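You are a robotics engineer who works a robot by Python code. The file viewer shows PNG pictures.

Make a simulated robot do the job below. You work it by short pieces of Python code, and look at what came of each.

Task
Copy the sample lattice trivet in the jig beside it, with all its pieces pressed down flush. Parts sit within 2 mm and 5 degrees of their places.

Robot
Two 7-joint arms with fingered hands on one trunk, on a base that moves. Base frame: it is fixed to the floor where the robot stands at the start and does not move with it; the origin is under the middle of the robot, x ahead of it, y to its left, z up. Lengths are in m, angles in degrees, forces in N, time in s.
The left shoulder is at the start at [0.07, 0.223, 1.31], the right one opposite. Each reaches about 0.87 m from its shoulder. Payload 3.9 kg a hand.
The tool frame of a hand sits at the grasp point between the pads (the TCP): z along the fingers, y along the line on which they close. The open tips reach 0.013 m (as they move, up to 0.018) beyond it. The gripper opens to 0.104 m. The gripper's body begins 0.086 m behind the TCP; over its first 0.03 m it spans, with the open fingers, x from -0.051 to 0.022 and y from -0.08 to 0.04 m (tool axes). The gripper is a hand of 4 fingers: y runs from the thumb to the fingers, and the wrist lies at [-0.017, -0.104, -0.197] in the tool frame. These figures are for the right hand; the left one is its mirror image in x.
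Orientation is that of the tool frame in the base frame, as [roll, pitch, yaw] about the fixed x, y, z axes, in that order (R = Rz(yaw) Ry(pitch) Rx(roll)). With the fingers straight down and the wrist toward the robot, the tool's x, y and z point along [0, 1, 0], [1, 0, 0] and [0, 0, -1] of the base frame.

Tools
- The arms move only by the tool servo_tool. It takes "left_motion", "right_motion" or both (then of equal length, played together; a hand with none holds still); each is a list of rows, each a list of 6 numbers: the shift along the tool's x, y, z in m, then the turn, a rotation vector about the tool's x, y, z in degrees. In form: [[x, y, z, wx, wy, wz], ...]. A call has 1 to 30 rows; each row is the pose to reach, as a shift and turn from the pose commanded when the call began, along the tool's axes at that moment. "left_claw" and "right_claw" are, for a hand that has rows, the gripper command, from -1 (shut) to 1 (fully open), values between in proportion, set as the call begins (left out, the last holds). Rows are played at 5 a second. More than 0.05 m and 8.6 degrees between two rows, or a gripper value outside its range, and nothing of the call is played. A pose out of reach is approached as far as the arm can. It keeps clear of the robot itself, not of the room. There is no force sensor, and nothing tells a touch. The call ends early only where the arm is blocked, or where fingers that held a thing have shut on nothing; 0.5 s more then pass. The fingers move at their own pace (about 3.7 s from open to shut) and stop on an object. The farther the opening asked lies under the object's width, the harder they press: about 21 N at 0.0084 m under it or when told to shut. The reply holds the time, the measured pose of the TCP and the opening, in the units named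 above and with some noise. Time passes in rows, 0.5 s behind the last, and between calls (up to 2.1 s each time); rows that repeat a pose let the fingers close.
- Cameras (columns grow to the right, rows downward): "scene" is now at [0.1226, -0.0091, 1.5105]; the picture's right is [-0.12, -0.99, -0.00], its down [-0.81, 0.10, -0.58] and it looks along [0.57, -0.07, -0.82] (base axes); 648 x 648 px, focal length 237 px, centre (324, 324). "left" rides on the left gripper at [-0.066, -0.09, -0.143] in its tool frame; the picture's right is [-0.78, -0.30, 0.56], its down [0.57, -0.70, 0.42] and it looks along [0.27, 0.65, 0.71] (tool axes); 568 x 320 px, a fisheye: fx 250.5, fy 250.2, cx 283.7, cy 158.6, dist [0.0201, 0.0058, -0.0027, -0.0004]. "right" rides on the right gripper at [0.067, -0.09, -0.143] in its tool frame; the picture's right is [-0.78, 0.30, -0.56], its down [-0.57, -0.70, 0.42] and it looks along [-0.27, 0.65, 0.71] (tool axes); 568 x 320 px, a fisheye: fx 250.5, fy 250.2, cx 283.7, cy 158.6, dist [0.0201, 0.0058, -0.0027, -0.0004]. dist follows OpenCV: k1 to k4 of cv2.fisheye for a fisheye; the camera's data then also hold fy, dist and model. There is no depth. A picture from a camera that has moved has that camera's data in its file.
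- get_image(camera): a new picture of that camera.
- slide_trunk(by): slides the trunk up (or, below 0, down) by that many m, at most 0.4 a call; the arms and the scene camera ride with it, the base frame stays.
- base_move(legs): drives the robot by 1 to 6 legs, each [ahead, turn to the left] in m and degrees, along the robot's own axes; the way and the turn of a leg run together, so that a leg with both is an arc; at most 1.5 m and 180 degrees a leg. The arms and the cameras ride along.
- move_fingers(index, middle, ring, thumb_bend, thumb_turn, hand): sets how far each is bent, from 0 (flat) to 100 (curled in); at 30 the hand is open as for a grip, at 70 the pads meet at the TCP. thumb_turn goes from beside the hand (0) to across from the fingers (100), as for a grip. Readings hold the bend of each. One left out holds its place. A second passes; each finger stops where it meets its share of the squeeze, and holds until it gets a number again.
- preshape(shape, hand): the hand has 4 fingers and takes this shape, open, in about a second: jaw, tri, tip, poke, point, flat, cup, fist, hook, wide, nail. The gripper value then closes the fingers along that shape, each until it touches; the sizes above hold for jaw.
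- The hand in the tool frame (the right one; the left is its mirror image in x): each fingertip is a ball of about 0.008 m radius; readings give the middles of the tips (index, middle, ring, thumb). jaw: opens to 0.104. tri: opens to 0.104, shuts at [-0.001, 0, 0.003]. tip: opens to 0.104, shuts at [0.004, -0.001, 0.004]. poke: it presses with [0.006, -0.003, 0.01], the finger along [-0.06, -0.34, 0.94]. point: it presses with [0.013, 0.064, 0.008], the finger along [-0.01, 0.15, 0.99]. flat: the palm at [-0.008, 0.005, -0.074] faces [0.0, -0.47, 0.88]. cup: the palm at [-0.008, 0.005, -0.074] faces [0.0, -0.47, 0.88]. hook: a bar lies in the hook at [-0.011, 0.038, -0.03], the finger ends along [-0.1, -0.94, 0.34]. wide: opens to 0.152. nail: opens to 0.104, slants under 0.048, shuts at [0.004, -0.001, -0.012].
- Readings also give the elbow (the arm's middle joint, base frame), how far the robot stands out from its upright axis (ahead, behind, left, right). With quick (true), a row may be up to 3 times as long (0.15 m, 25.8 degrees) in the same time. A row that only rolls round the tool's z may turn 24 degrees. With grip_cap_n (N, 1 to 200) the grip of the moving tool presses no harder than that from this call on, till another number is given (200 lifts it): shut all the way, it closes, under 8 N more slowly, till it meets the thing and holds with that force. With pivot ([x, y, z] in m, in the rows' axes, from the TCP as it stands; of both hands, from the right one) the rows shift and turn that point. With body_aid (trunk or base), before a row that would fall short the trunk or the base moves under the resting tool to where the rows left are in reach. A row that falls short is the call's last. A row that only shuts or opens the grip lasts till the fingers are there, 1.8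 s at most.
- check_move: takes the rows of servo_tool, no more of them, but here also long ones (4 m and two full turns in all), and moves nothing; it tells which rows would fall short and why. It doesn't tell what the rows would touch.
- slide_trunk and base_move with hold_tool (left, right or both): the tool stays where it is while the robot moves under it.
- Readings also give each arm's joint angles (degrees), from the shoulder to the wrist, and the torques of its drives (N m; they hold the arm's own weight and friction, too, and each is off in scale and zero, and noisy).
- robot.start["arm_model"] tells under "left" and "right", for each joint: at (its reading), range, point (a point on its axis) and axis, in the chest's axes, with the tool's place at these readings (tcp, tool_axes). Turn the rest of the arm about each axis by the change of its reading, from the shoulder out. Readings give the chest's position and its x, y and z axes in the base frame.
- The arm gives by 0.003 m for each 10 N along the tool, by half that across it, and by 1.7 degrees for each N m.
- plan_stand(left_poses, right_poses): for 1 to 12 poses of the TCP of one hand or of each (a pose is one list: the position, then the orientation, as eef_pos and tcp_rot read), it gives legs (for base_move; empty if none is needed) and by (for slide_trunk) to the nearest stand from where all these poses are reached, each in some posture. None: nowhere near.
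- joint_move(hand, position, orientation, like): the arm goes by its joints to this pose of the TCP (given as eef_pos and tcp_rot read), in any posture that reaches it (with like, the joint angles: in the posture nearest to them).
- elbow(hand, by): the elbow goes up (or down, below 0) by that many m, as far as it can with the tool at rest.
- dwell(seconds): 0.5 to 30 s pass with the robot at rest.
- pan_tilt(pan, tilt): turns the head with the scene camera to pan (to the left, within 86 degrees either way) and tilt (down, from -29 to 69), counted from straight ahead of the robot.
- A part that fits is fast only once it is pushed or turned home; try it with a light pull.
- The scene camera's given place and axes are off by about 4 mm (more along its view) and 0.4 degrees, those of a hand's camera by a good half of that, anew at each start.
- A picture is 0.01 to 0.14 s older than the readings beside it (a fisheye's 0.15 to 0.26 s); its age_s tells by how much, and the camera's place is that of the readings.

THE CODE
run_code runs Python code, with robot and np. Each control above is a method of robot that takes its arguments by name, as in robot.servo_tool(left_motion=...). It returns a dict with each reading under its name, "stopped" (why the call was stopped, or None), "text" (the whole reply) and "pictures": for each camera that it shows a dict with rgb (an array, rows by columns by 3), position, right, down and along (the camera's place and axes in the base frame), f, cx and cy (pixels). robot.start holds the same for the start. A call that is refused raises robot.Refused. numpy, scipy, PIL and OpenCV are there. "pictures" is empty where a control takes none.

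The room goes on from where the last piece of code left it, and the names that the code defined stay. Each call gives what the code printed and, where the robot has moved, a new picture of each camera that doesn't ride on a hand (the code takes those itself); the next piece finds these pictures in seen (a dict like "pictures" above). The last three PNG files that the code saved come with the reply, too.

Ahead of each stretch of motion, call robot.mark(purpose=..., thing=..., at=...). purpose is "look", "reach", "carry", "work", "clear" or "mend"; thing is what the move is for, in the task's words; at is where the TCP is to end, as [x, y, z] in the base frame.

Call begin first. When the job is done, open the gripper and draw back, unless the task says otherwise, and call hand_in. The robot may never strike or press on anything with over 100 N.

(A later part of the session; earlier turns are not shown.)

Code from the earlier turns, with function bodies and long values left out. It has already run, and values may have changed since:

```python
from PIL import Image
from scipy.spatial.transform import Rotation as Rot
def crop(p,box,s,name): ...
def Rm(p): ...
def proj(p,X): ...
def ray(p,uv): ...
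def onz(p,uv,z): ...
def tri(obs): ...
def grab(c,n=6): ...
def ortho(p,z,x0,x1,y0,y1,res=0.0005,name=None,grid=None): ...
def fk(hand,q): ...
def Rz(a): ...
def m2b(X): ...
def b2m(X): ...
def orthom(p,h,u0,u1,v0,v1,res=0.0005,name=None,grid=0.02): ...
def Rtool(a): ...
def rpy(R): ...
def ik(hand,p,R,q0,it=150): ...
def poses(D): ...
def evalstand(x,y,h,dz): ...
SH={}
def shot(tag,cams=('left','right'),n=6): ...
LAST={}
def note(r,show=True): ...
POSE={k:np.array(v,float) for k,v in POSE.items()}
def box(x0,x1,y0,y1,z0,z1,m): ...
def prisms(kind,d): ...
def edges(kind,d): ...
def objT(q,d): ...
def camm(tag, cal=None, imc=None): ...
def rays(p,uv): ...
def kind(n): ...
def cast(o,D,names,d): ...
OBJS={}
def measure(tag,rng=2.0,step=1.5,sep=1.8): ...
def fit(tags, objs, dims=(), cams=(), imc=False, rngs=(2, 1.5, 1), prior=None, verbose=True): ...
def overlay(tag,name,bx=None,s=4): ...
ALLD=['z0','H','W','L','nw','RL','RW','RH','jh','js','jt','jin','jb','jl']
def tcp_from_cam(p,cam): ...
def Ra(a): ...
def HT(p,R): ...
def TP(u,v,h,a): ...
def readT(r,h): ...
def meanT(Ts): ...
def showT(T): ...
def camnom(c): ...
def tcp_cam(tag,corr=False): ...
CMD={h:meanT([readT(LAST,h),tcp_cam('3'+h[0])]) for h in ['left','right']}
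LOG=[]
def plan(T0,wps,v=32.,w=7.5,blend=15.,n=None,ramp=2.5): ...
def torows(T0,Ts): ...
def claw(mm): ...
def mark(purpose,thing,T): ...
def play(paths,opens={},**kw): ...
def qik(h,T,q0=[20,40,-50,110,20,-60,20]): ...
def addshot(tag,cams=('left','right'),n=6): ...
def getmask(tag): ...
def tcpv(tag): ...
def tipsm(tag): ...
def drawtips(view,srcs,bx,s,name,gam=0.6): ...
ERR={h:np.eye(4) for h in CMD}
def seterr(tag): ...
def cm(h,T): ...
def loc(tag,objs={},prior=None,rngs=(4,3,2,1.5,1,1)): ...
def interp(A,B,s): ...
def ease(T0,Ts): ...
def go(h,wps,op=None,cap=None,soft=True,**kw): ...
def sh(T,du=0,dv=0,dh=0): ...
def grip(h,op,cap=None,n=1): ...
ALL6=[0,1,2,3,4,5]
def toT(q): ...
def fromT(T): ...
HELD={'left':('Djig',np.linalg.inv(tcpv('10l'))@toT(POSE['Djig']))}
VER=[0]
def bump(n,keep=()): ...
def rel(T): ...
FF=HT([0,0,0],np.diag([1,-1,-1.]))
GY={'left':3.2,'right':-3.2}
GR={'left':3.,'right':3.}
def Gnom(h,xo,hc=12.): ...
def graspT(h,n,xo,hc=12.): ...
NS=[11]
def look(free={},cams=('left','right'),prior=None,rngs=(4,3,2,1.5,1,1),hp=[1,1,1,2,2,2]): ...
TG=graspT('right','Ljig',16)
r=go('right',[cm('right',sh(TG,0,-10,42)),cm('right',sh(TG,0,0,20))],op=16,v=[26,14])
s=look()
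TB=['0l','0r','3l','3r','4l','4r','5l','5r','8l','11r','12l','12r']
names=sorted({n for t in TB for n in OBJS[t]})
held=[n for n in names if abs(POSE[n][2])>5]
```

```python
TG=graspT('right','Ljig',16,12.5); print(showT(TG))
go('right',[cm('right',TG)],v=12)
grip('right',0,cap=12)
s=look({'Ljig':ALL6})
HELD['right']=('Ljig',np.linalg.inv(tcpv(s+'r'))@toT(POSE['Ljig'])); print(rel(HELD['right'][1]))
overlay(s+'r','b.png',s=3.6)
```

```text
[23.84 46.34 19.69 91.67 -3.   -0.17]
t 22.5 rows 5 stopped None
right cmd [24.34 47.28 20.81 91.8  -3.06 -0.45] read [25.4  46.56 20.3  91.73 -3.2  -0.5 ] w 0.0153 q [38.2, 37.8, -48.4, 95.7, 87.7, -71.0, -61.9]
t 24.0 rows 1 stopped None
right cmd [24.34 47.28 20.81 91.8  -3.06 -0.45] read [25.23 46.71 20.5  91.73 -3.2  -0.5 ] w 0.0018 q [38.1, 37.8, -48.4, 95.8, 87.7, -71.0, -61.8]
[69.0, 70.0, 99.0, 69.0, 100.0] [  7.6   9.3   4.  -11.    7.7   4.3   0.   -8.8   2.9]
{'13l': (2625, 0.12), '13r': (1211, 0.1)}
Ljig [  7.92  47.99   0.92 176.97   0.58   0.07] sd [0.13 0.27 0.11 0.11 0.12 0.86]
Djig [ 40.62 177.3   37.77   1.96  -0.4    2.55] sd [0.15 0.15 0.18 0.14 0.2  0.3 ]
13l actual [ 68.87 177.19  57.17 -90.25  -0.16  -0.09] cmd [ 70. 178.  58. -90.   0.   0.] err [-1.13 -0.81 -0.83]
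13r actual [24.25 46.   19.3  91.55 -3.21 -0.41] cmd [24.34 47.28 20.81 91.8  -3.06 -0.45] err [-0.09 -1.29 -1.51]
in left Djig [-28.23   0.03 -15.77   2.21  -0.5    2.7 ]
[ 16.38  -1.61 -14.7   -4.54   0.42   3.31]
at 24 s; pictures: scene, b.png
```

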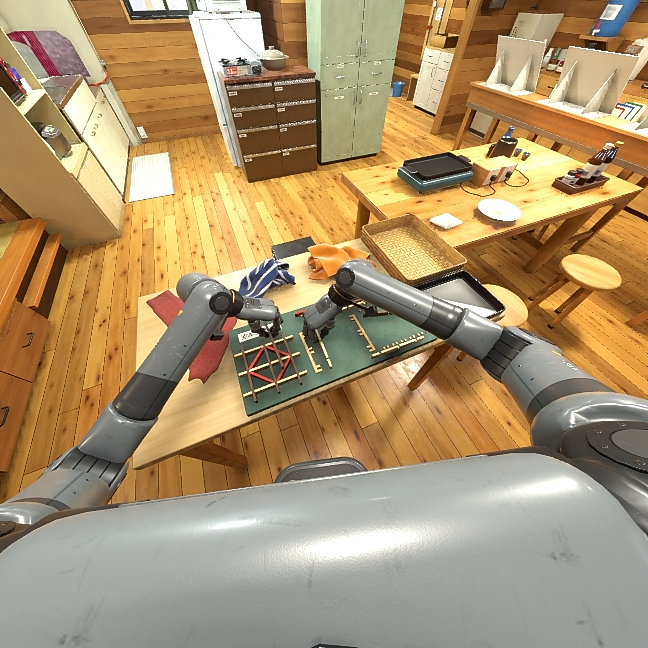

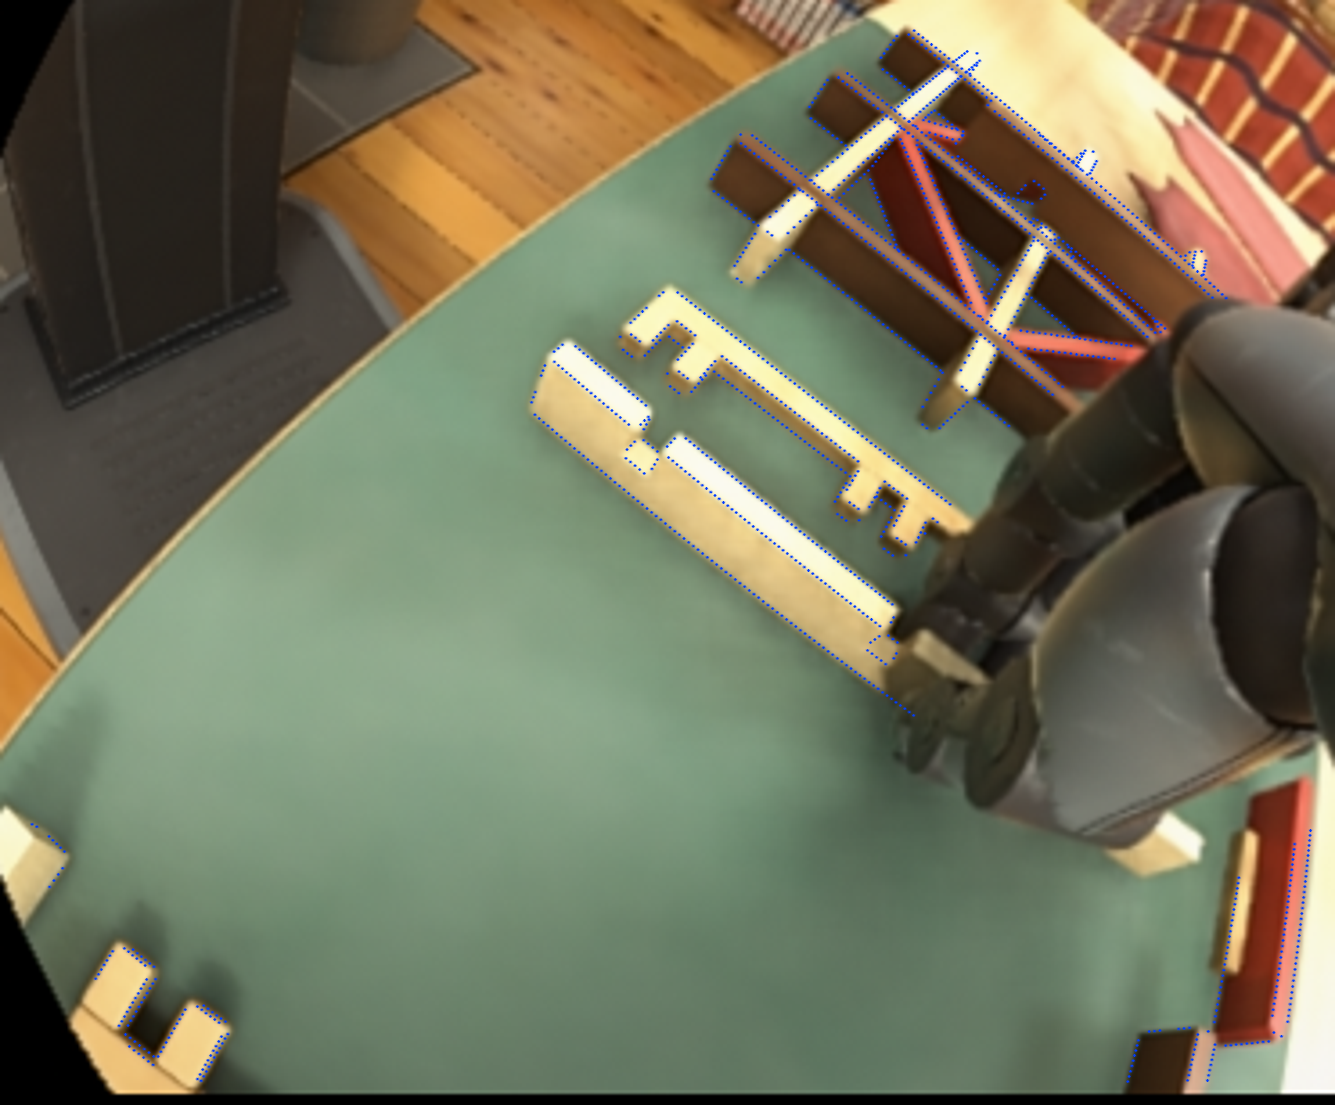

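```python
HMS=np.array([(0,150),(40,150),(80,172),(140,125),(180,104),(212,101),(232,112),(258,138),(268,141),(277,155),(281,167),(290,168),(299,184),(303,193),(293,202),(288,208),(298,209),(307,218),(308,229),(304,238),(287,244),(282,249),(240,261),(230,258),(205,247),(183,236),(170,275),(130,310),(130,320),(0,320)])
_as=addshot
def addshot(tag,cams=('left','right'),n=5):
    _as(tag,cams,n)
    for c in cams:
        if c!='scene' and LAST[c+'_grip_width']<0.006: SH[tag+c[0]]['hm']=HMS
JU,JV=POSE['jig'][:2]
def slotT(du,dv,yaw,h=0.): return toT([JU+du,JV+dv,h,yaw,0,0])
def holdT(h,To): return cm(h,To@np.linalg.inv(HELD[h][1]))
Tt=holdT('right',slotT(0,0,90)); print(showT(Tt))
mark('carry','pale strip into the middle slots of the jig',Tt)
r=go('right',[sh(CMD['right'],0,0,32),sh(Tt,0,0,28),sh(Tt,0,0,11)],v=[13,30,10],blend=10)
s=look()
overlay(s+'l','a.png',bx=(180,0,420,200),s=5.5);overlay(s+'r','b.png',s=3.6)
```

```text
[ -4.95 -12.51  19.72   4.81  -3.36   0.  ]
t 28.3 rows 19 stopped None
right cmd [ -4.95 -12.51  30.72   4.81  -3.36   0.  ] read [ -6.12 -11.76  29.6    4.71  -3.4   -0.1 ] w 0.0016 q [4.6, 37.3, -42.1, 122.4, 7.9, -63.5, 35.6]
{'14l': (2891, 0.12), '14r': (1846, 0.11)}
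Djig [ 40.99 178.91  37.05   0.69  -1.97   4.2 ] sd [0.35 0.16 0.24 0.22 0.36 0.36]
Ljig [-5.16  4.3   9.33 90.03  0.64  0.87] sd [0.11 0.11 0.18 0.08 0.17 0.42]
14l actual [ 69.01 177.17  57.05 -90.25  -0.16  -0.09] cmd [ 70. 178.  58. -90.   0.   0.] err [-0.99 -0.83 -0.95]
14r actual [ -6.57 -12.16  28.14   4.6   -3.4   -0.14] cmd [ -4.95 -12.51  30.72   4.81  -3.36   0.  ] err [-1.62  0.35 -2.58]
in left Djig [-28.     1.67 -16.36   0.93  -2.06   4.36]
in right Ljig [ 16.33  -1.82 -15.23  -4.52   0.76   4.27]
at 28 s; pictures: scene, a.png, b.png
```

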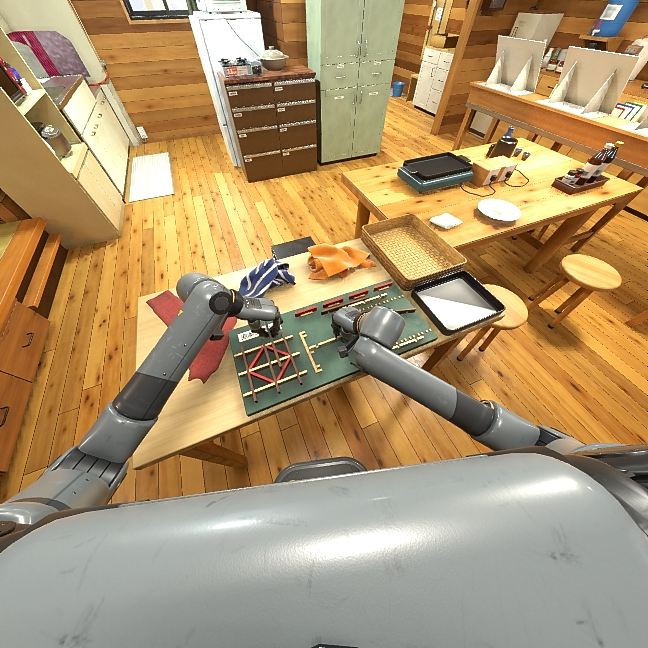

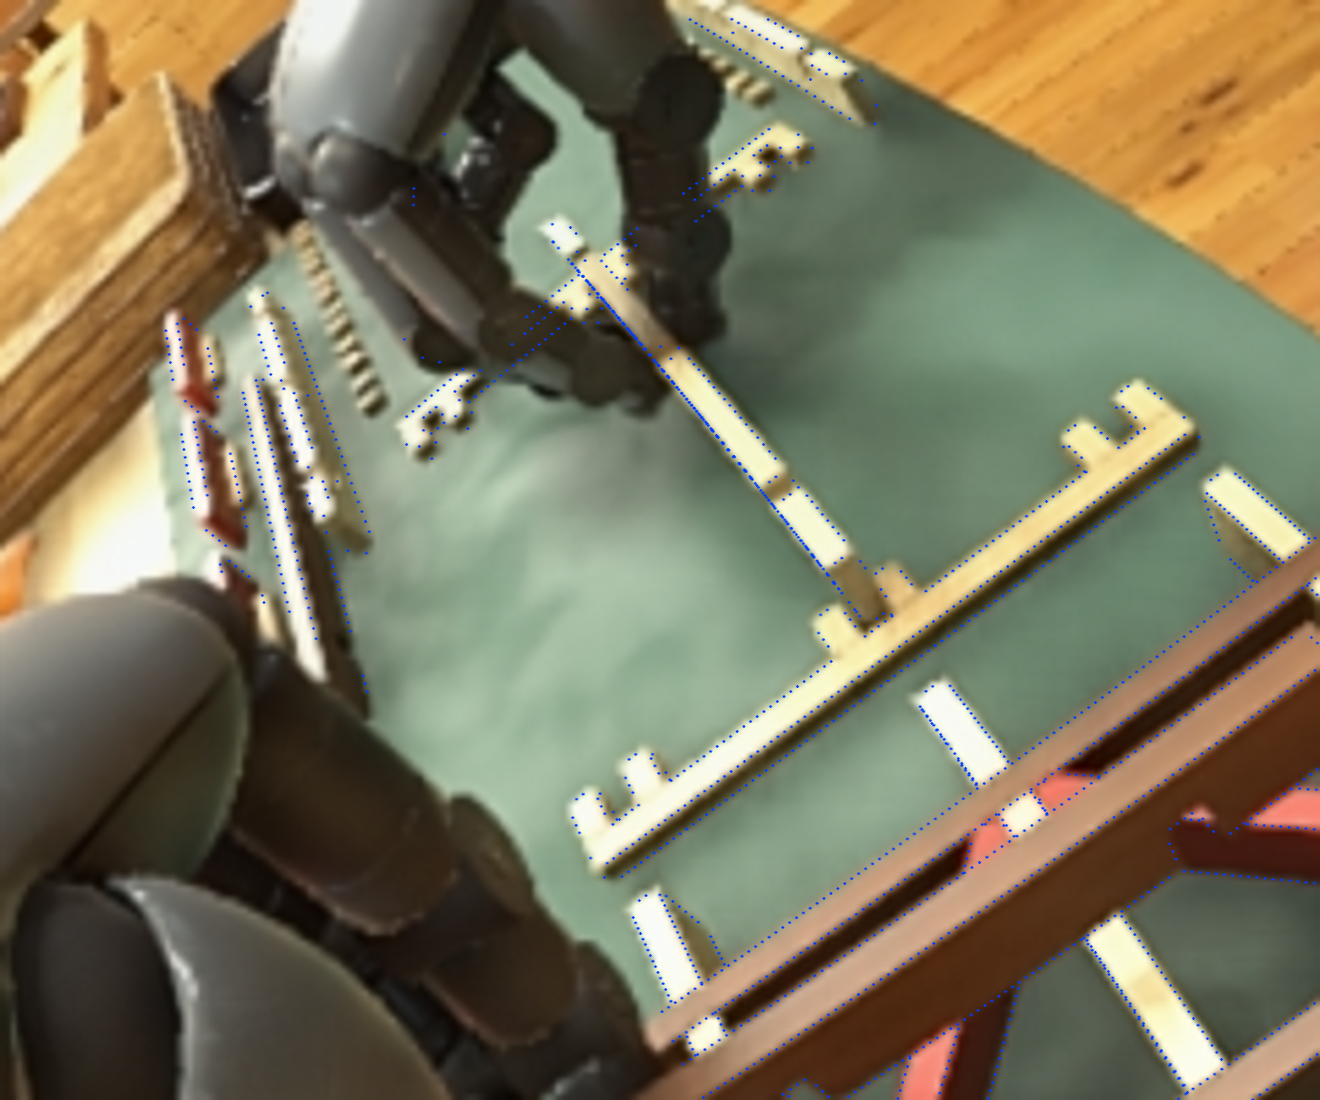

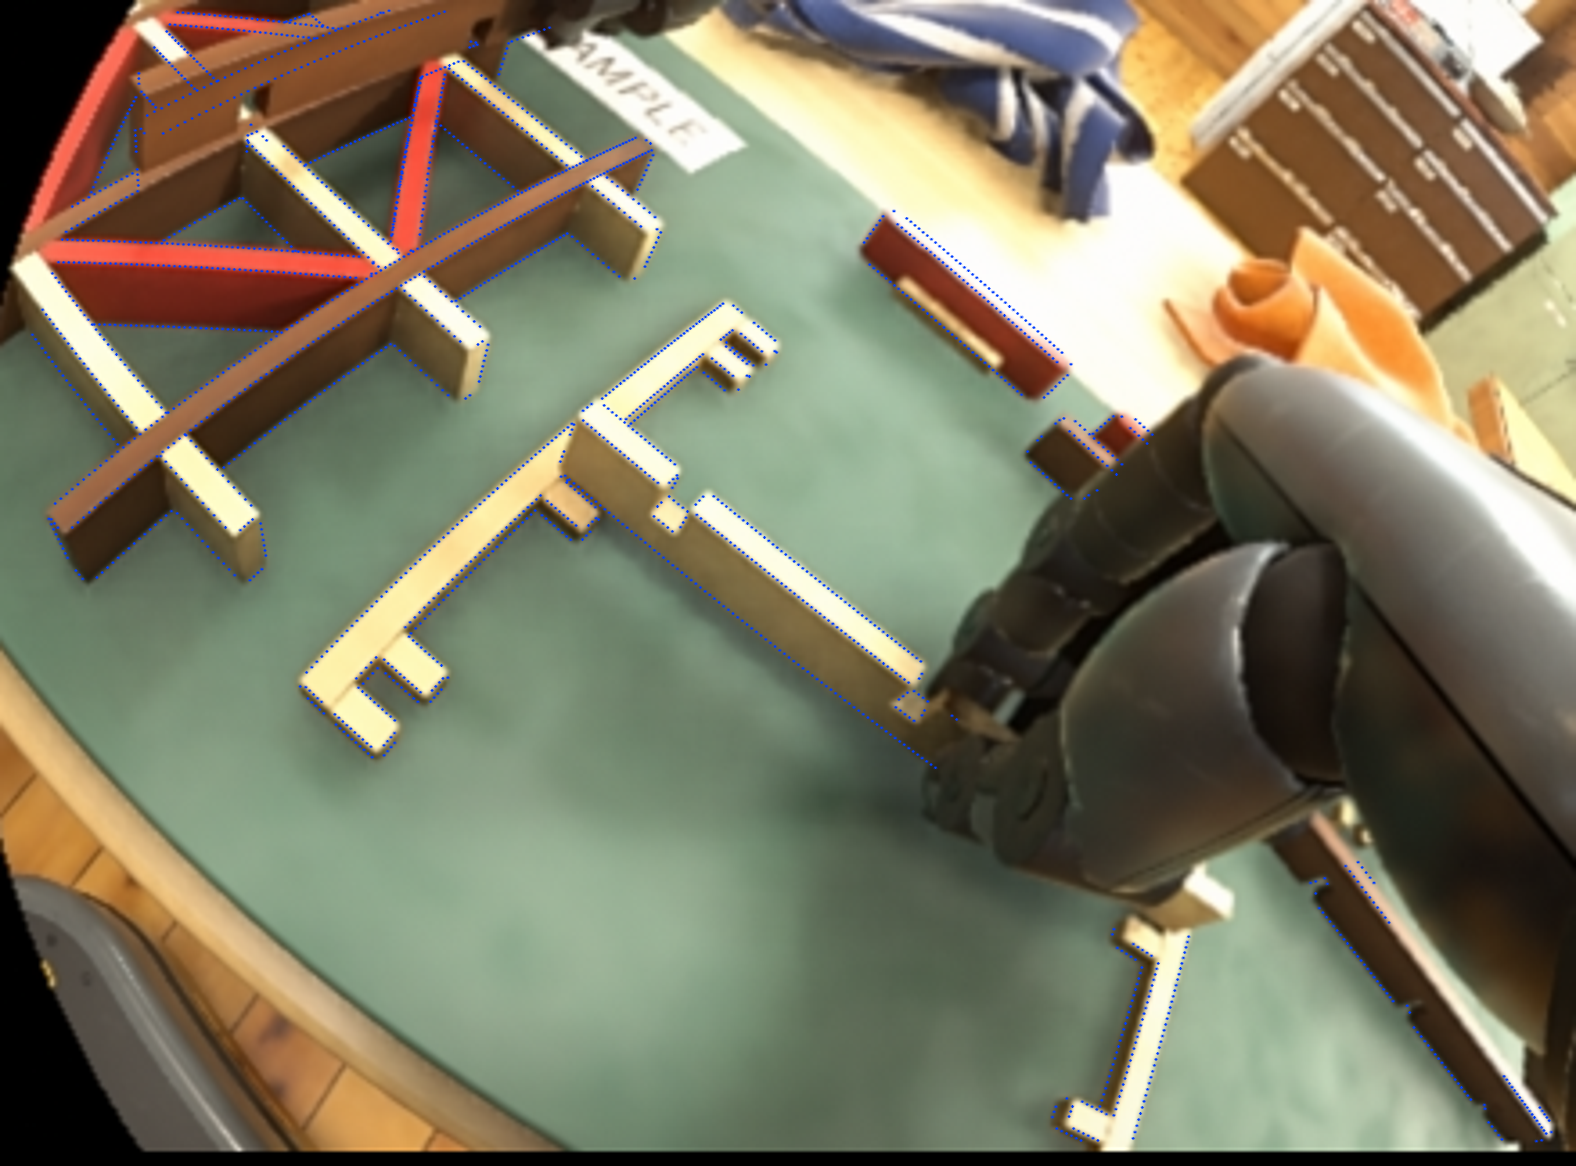

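```python
for t in ['11l','12l','13l','14l']: crop(SH[t],(280,90,440,230),4,'a.png')
ims=[np.array(crop(SH[t],(280,90,440,230),4,'a.png')) for t in ['11l','12l','13l','14l']]
Image.fromarray(np.vstack([np.hstack(ims[:2]),np.hstack(ims[2:])])).save('a.png')
crop(255*(SH['14r']['rgb']/255)**0.7,(20,0,220,90),6,'b.png')
crop(255*(SH['14r']['rgb']/255)**0.6,(250,150,400,290),7,'c.png')
print(LAST['left_fingertips'],LAST['left_grip_width'])
```

```text
[[-0.0074, 0.0075, 0.0047], [0.0106, 0.0076, 0.004], [0.0304, -0.0034, -0.0643], [-0.0004, -0.0098, 0.0025]] 0.0002
at 28 s; pictures: a.png, b.png, c.png
```

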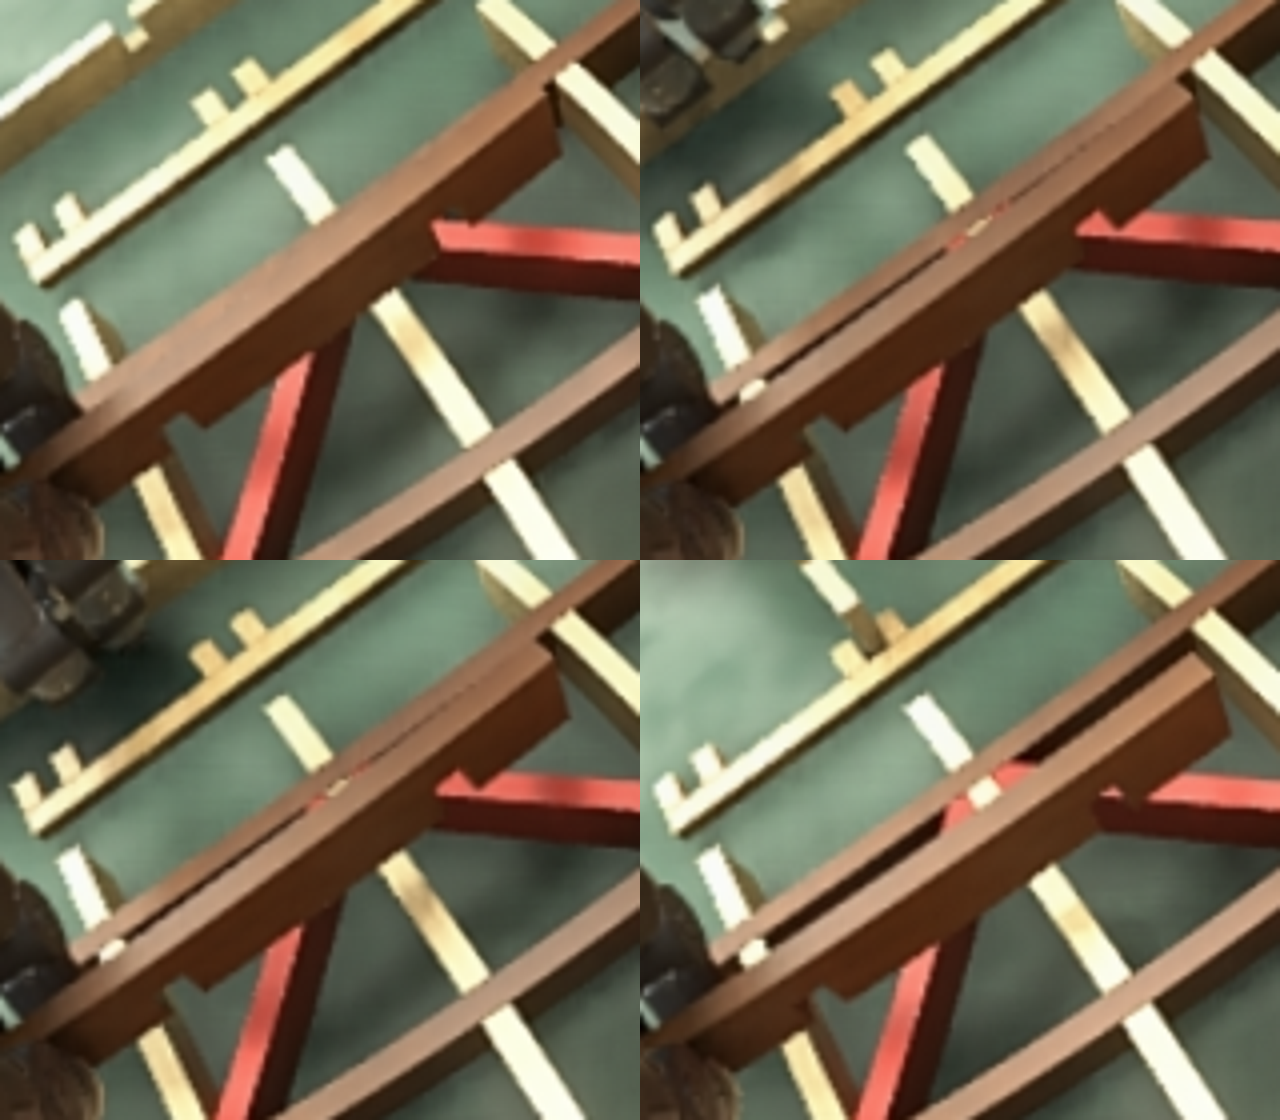

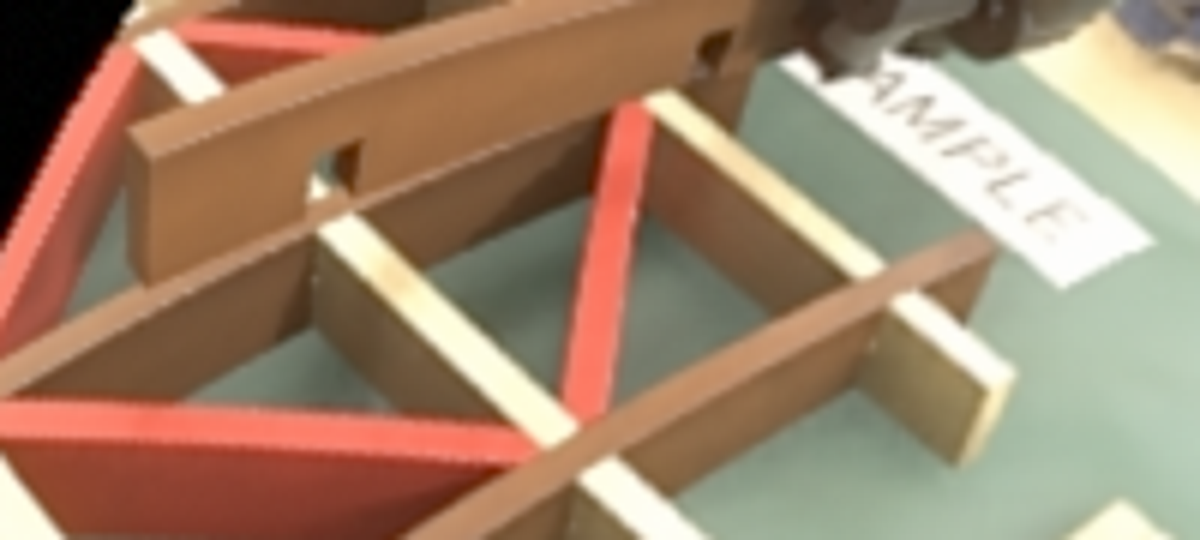

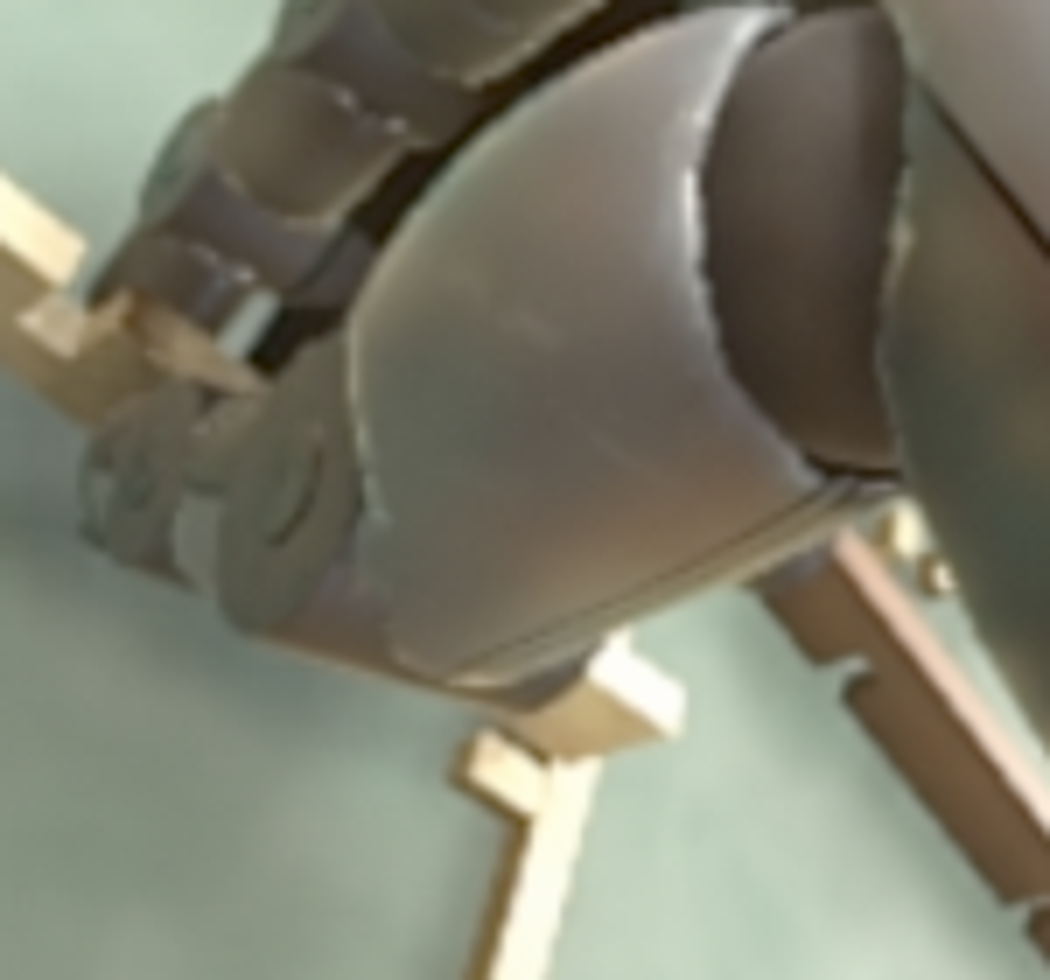

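```python
HMSR=np.array([(0,150),(40,150),(80,172),(140,125),(180,104),(212,97),(232,104),(258,130),(272,140),(283,150),(288,162),(297,170),(302,184),(306,193),(296,198),(290,203),(300,205),(309,214),(308,229),(291,237),(284,243),(262,248),(241,254),(231,248),(229,243),(209,235),(190,226),(170,275),(130,310),(130,320),(0,320)])
def addshot(tag,cams=('left','right'),n=5):
    _as(tag,cams,n)
    for c in cams:
        if c!='scene' and LAST[c+'_grip_width']<0.006: SH[tag+c[0]]['hm']=HMS if c=='left' else HMSR
SH['14r']['hm']=HMSR
print(tri([(camm('14r'),(20+150/6-.5,160/6-.5)),(camm('14l'),(280+(1197-640)/4-.5,90+(655-560)/4-.5))]), toT(POSE['Djig'])@[-85,-3,17.7,1])
POSE['Djig']=np.array([41,178.9,36.8,0.3,-2.0,3.])
fit(['14l','14r'],{'Djig':ALL6,'Ljig':ALL6},imc=3,rngs=(4,3,2,1.5,1,1))
overlay('14r','b.png',s=3.6)
for h in HELD: n=HELD[h][0]; HELD[h]=(n,np.linalg.inv(tcpv('14'+h[0]))@toT(POSE[n])); print(rel(HELD[h][1]))
seterr('14r')
```

```text
(array([-43.64767613, 178.15571947,  61.44162182]), [array([-0.55,  0.08]), array([-0.52,  0.14])]) [-44.49763539 173.59210298  55.22646004   1.        ]
{'14l': (2907, 0.12), '14r': (1969, 0.1)}
Djig [ 40.96 179.49  38.25  -1.5    1.64   3.56] sd [0.16 0.12 0.15 0.1  0.14 0.3 ]
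Ljig [-5.18  4.27  9.36 90.01  0.67  0.9 ] sd [0.11 0.11 0.15 0.08 0.13 0.42]
[-28.04   2.23 -15.16  -1.25   1.56   3.72]
[ 16.31  -1.79 -15.2   -4.55   0.8    4.29]
14r actual [ -6.55 -12.16  28.14   4.61  -3.39  -0.14] cmd [ -4.95 -12.51  30.72   4.81  -3.36   0.  ] err [-1.6   0.35 -2.58]
at 28 s; pictures: b.png
```

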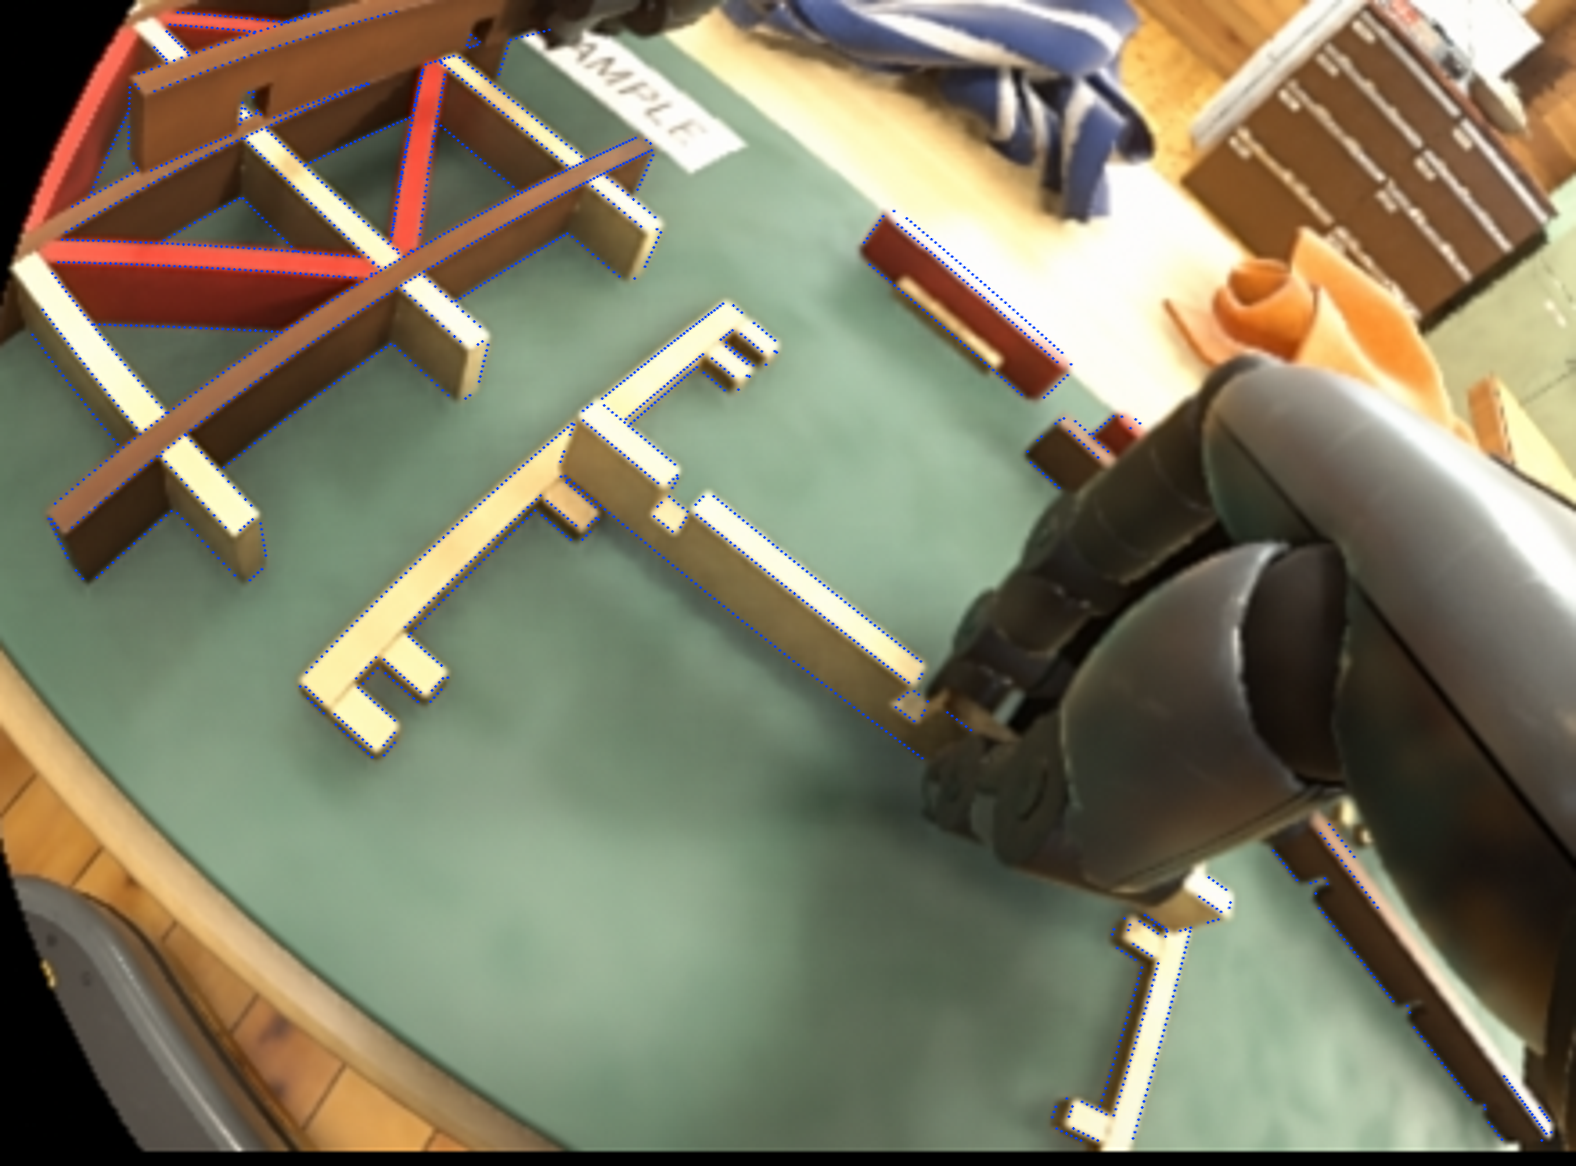

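```python
r=go('right',[holdT('right',slotT(0,0,90,6.8))],n=2)
s=look(hp=[2,2,2,3,3,3])
print('target',JU,JV)
```

```text
t 29.2 rows 3 stopped None
right cmd [ -3.9  -14.19  27.95   4.76  -4.32   0.6 ] read [ -3.65 -14.35  27.     4.86  -4.2    0.5 ] w 0.0021 q [3.9, 37.6, -41.5, 122.1, 8.0, -61.6, 35.4]
{'15l': (2779, 0.11), '15r': (1957, 0.11)}
Djig [ 40.58 178.88  38.31   0.14   1.19   3.26] sd [0.16 0.11 0.14 0.1  0.14 0.3 ]
Ljig [-5.34  3.85  8.9  91.7  -1.51  0.01] sd [0.19 0.1  0.15 0.1  0.14 0.59]
15l actual [ 68.89 177.17  57.13 -90.25  -0.16  -0.08] cmd [ 70. 178.  58. -90.   0.   0.] err [-1.11 -0.83 -0.87]
15r actual [ -5.97 -12.83  26.47   4.69  -4.27   0.56] cmd [ -3.9  -14.19  27.95   4.76  -4.32   0.6 ] err [-2.08  1.37 -1.48]
in left Djig [-28.29   1.62 -15.17   0.39   1.11   3.42]
in right Ljig [ 16.43  -0.95 -14.17  -3.09  -0.72   4.24]
target -3.8898096467731804 2.7634400555252863
at 29 s; pictures: scene
```

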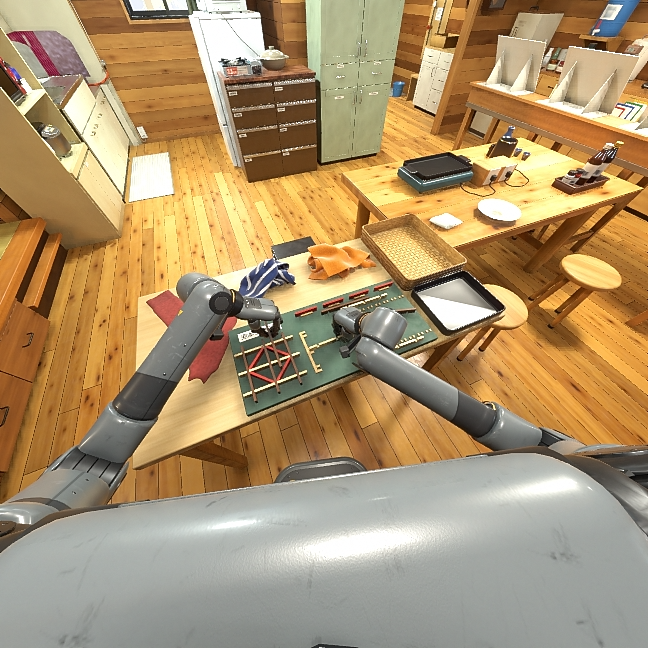

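```python
ims=[np.array(crop(255*(SH[t]['rgb']/255)**0.7,(150,90,370,280),4,'a.png')) for t in ['14r','15r']]
Image.fromarray(np.hstack(ims)).save('a.png')
ims=[np.array(crop(255*(SH[t]['rgb']/255)**0.55,(240,20,350,125),7,'b.png')) for t in ['14l','15l']]
Image.fromarray(np.hstack(ims)).save('b.png')
for c,r in LOG[4:]: print(r['time_s'],r['left_grip_width'],r['left_bend'],np.array(r['left_fingertips'])[[0,1,3]].ravel()*1e3,'|',r['right_grip_width'],r['right_bend'],np.array(r['right_fingertips'])[[0,1,3]].ravel()*1e3)
```

```text
15.0 0.0001 [69.0, 70.0, 100.0, 70.0, 100.0] [-6.7  8.1  3.8 11.7  7.3  3.8  1.  -8.7  3.1] | 0.1037 [30.0, 30.0, 30.0, 30.0, 98.0] [ 11.5  58.9   1.9 -11.2  59.6   4.3  -0.2 -60.2   1. ]
17.6 0.0 [69.0, 70.0, 100.0, 70.0, 100.0] [-6.7  8.1  3.8 10.6  7.6  4.   1.  -8.7  3.1] | 0.1037 [30.0, 30.0, 30.0, 30.0, 98.0] [ 11.5  58.9   1.9 -11.2  59.6   4.3  -0.2 -60.2   1. ]
21.4 0.0001 [69.0, 70.0, 100.0, 70.0, 100.0] [-6.7  8.1  3.8 10.6  7.6  4.   1.  -8.7  3.1] | 0.0153 [64.0, 64.0, 95.0, 64.0, 100.0] [  7.4  16.4   3.8 -10.5  16.    3.8  -0.7 -17.5   3.2]
22.5 0.0001 [69.0, 70.0, 100.0, 70.0, 100.0] [-6.7  8.1  3.8 10.6  7.6  4.   1.  -8.7  3.1] | 0.0153 [64.0, 64.0, 95.0, 64.0, 100.0] [  7.4  16.4   3.8 -10.5  16.    3.8  -0.7 -17.5   3.2]
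24.0 0.0001 [69.0, 70.0, 100.0, 70.0, 100.0] [-6.7  8.1  3.8 10.6  7.6  4.   1.  -8.7  3.1] | 0.0018 [69.0, 70.0, 99.0, 69.0, 100.0] [  7.6   9.3   4.  -11.    7.7   4.3   0.   -8.8   2.9]
28.3 0.0002 [70.0, 70.0, 100.0, 70.0, 100.0] [-7.4  7.5  4.7 10.6  7.6  4.  -0.4 -9.8  2.5] | 0.0016 [70.0, 70.0, 100.0, 69.0, 100.0] [  6.8   7.7   3.5 -11.    7.7   4.3   0.   -8.8   2.9]
29.2 0.0002 [70.0, 70.0, 100.0, 70.0, 100.0] [-7.4  7.5  4.7 10.6  7.6  4.  -0.4 -9.8  2.5] | 0.0021 [70.0, 70.0, 100.0, 69.0, 100.0] [  6.8   7.7   3.5 -11.3   7.8   4.1   0.   -8.8   2.9]
at 29 s; pictures: a.png, b.png
```

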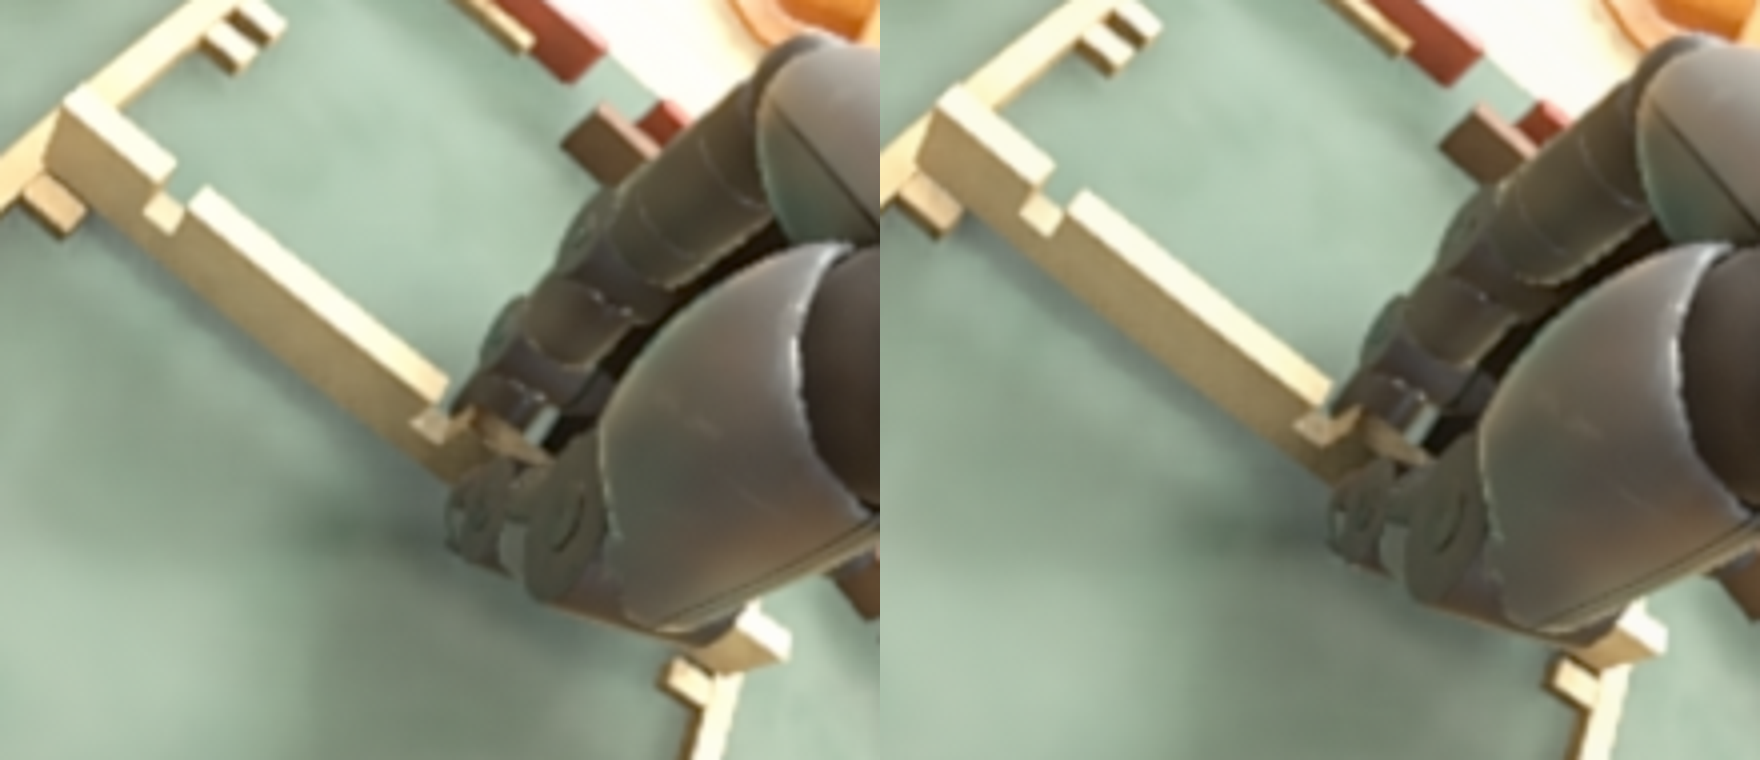

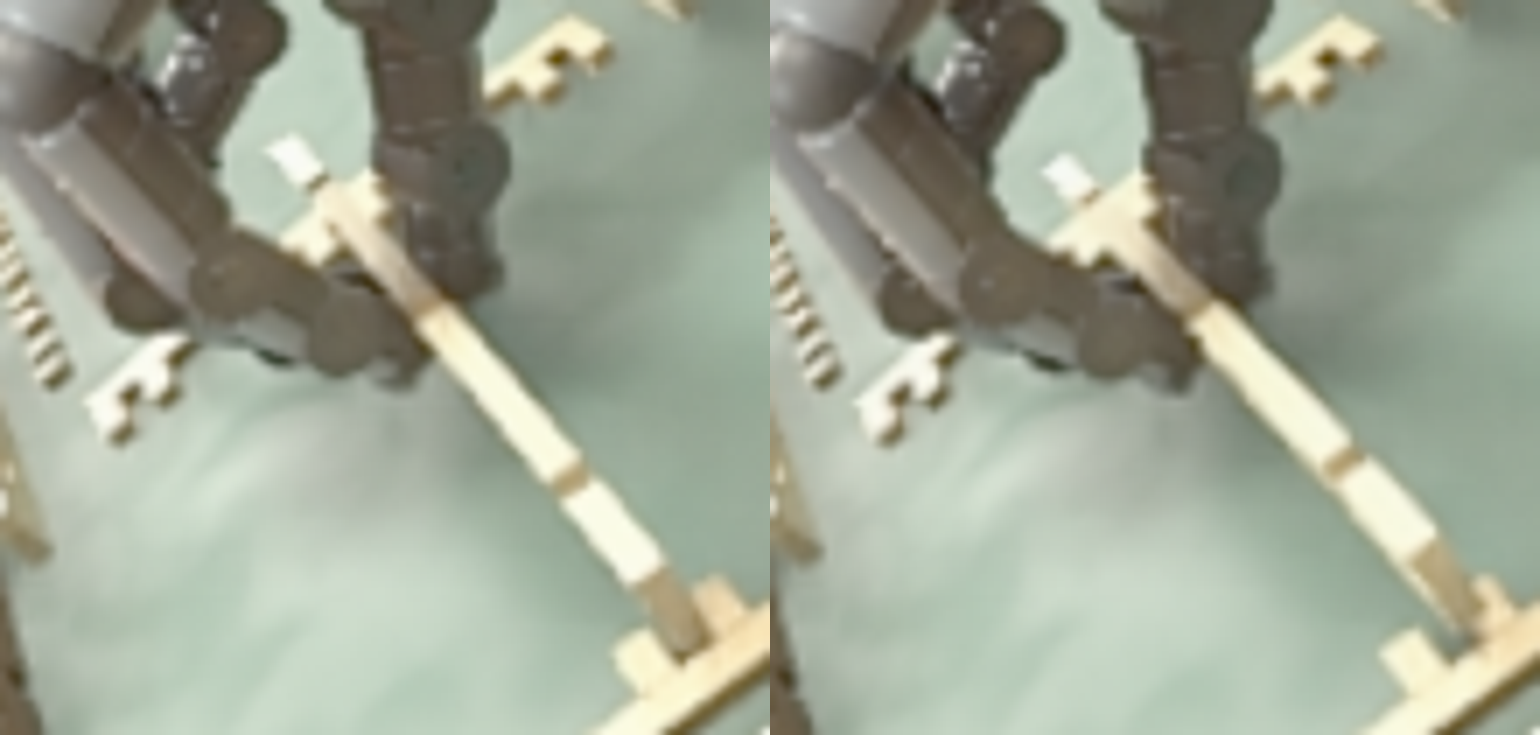

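```python
import io,contextlib
def qlook(*a,**k):
    k.setdefault('hp',[2,2,2,3,3,3])
    with contextlib.redirect_stdout(io.StringIO()): s=look(*a,**k)
    print(s,'t',LAST['time_s'],end=' ')
    for h in ('left','right'):
        if s+h[0] in SH: print('\n  ',h,'tcp',showT(tcpv(s+h[0])),'err',np.round(ERR[h][:3,3],2),'w',LAST[h+'_grip_width'],end=' ')
        if h in HELD: print('\n      ',HELD[h][0],np.round(POSE[HELD[h][0]],2),'rel',rel(HELD[h][1]),end=' ')
    for n in (a[0] if a else k.get('free',{})): print('\n  ',n,np.round(POSE[n],2),end=' ')
    print(); return s
for i in range(3):
    note(robot.dwell(seconds=0.5),False); qlook()
```

```text
16 t 29.7 
   left tcp [ 68.9  177.17  57.13 -90.25  -0.16  -0.09] err [-1.1  -0.83 -0.87] w 0.0002 
       Djig [ 40.54 178.85  38.26   0.12   1.24   3.28] rel [-28.34   1.6  -15.23   0.37   1.15   3.44] 
   right tcp [ -5.32 -13.93  26.6    4.68  -4.25   0.56] err [-1.42  0.27 -1.35] w 0.0021 
       Ljig [-4.62  2.75  9.05 91.68 -1.49 -0.24] rel [ 16.43  -1.02 -14.15  -3.11  -0.7    3.98] 
17 t 30.2 
   left tcp [ 68.91 177.13  57.11 -90.25  -0.16  -0.08] err [-1.09 -0.87 -0.89] w 0.0002 
       Djig [ 40.56 178.8   38.25   0.11   1.24   3.26] rel [-28.34   1.59 -15.22   0.36   1.16   3.42] 
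   right tcp [ -5.32 -13.92  26.59   4.68  -4.25   0.56] err [-1.42  0.27 -1.36] w 0.0021 
       Ljig [-4.61  2.77  9.04 91.67 -1.49 -0.28] rel [ 16.44  -1.03 -14.15  -3.12  -0.7    3.94] 
18 t 30.7 
   left tcp [ 68.92 177.15  57.11 -90.24  -0.15  -0.09] err [-1.08 -0.85 -0.89] w 0.0002 
       Djig [ 40.55 178.82  38.25   0.12   1.24   3.26] rel [-28.36   1.59 -15.22   0.37   1.15   3.42] 
   right tcp [ -5.32 -13.89  26.59   4.68  -4.25   0.57] err [-1.43  0.31 -1.36] w 0.0022 
       Ljig [-4.44  3.02  8.95 90.78 -1.41 -0.15] rel [ 16.64  -1.22 -14.26  -4.    -0.54   4.05]
at 31 s; pictures: scene
```

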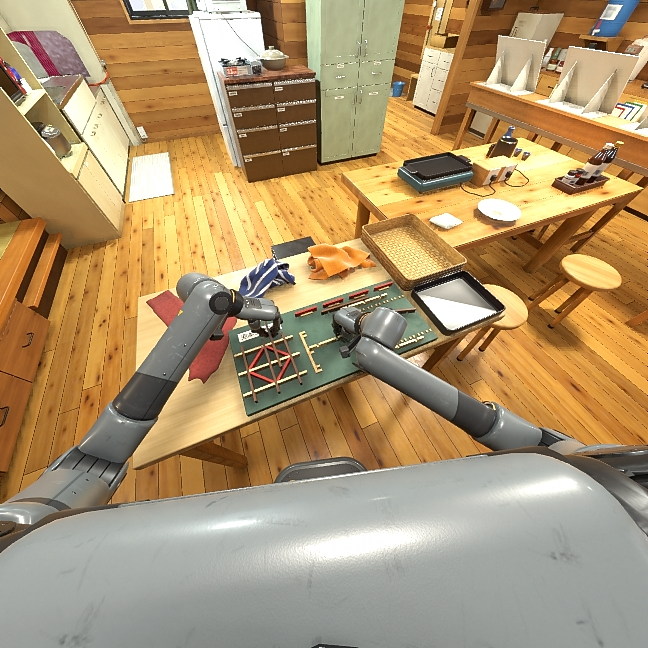

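```python
def settle(t=0.5): note(robot.dwell(seconds=t),False)
def insert(h,du,dv,yaw,hs,**kw):
    r=play({h:[holdT(h,slotT(du,dv,yaw,x)) for x in hs]},**kw); settle(); return r
insert('right',0,0,90,[8.3,7.2,5.5,3,1,0])
s=qlook(); print(JU,JV)
overlay(s+'l','a.png',bx=(220,20,400,160),s=6);overlay(s+'r','b.png',bx=(130,70,390,300),s=4.5)
```

```text
t 32.2 rows 6 stopped None
right cmd [ -3.54 -14.09  19.41   4.08  -4.07  -0.8 ] read [ -3.37 -14.12  20.3    3.96  -4.1   -0.9 ] w 0.0022 q [3.8, 36.6, -42.6, 120.7, 5.2, -61.8, 36.2]
19 t 32.7 
   left tcp [ 68.61 177.34  57.33 -90.25  -0.15  -0.07] err [-1.39 -0.66 -0.67] w 0.0002 
       Djig [ 40.27 177.85  37.54   0.01   2.89   2.21] rel [-28.32   0.43 -16.14   0.26   2.82   2.36] 
   right tcp [ -4.99 -14.17  18.73   3.95  -4.07  -0.82] err [-1.45 -0.08 -0.68] w 0.0022 
       Ljig [-3.78  2.48  0.5  89.96  0.04 -0.12] rel [ 16.73  -1.32 -14.44  -3.98  -0.49   4.  ] 
-3.8898096467731804 2.7634400555252863
at 33 s; pictures: scene, a.png, b.png
```

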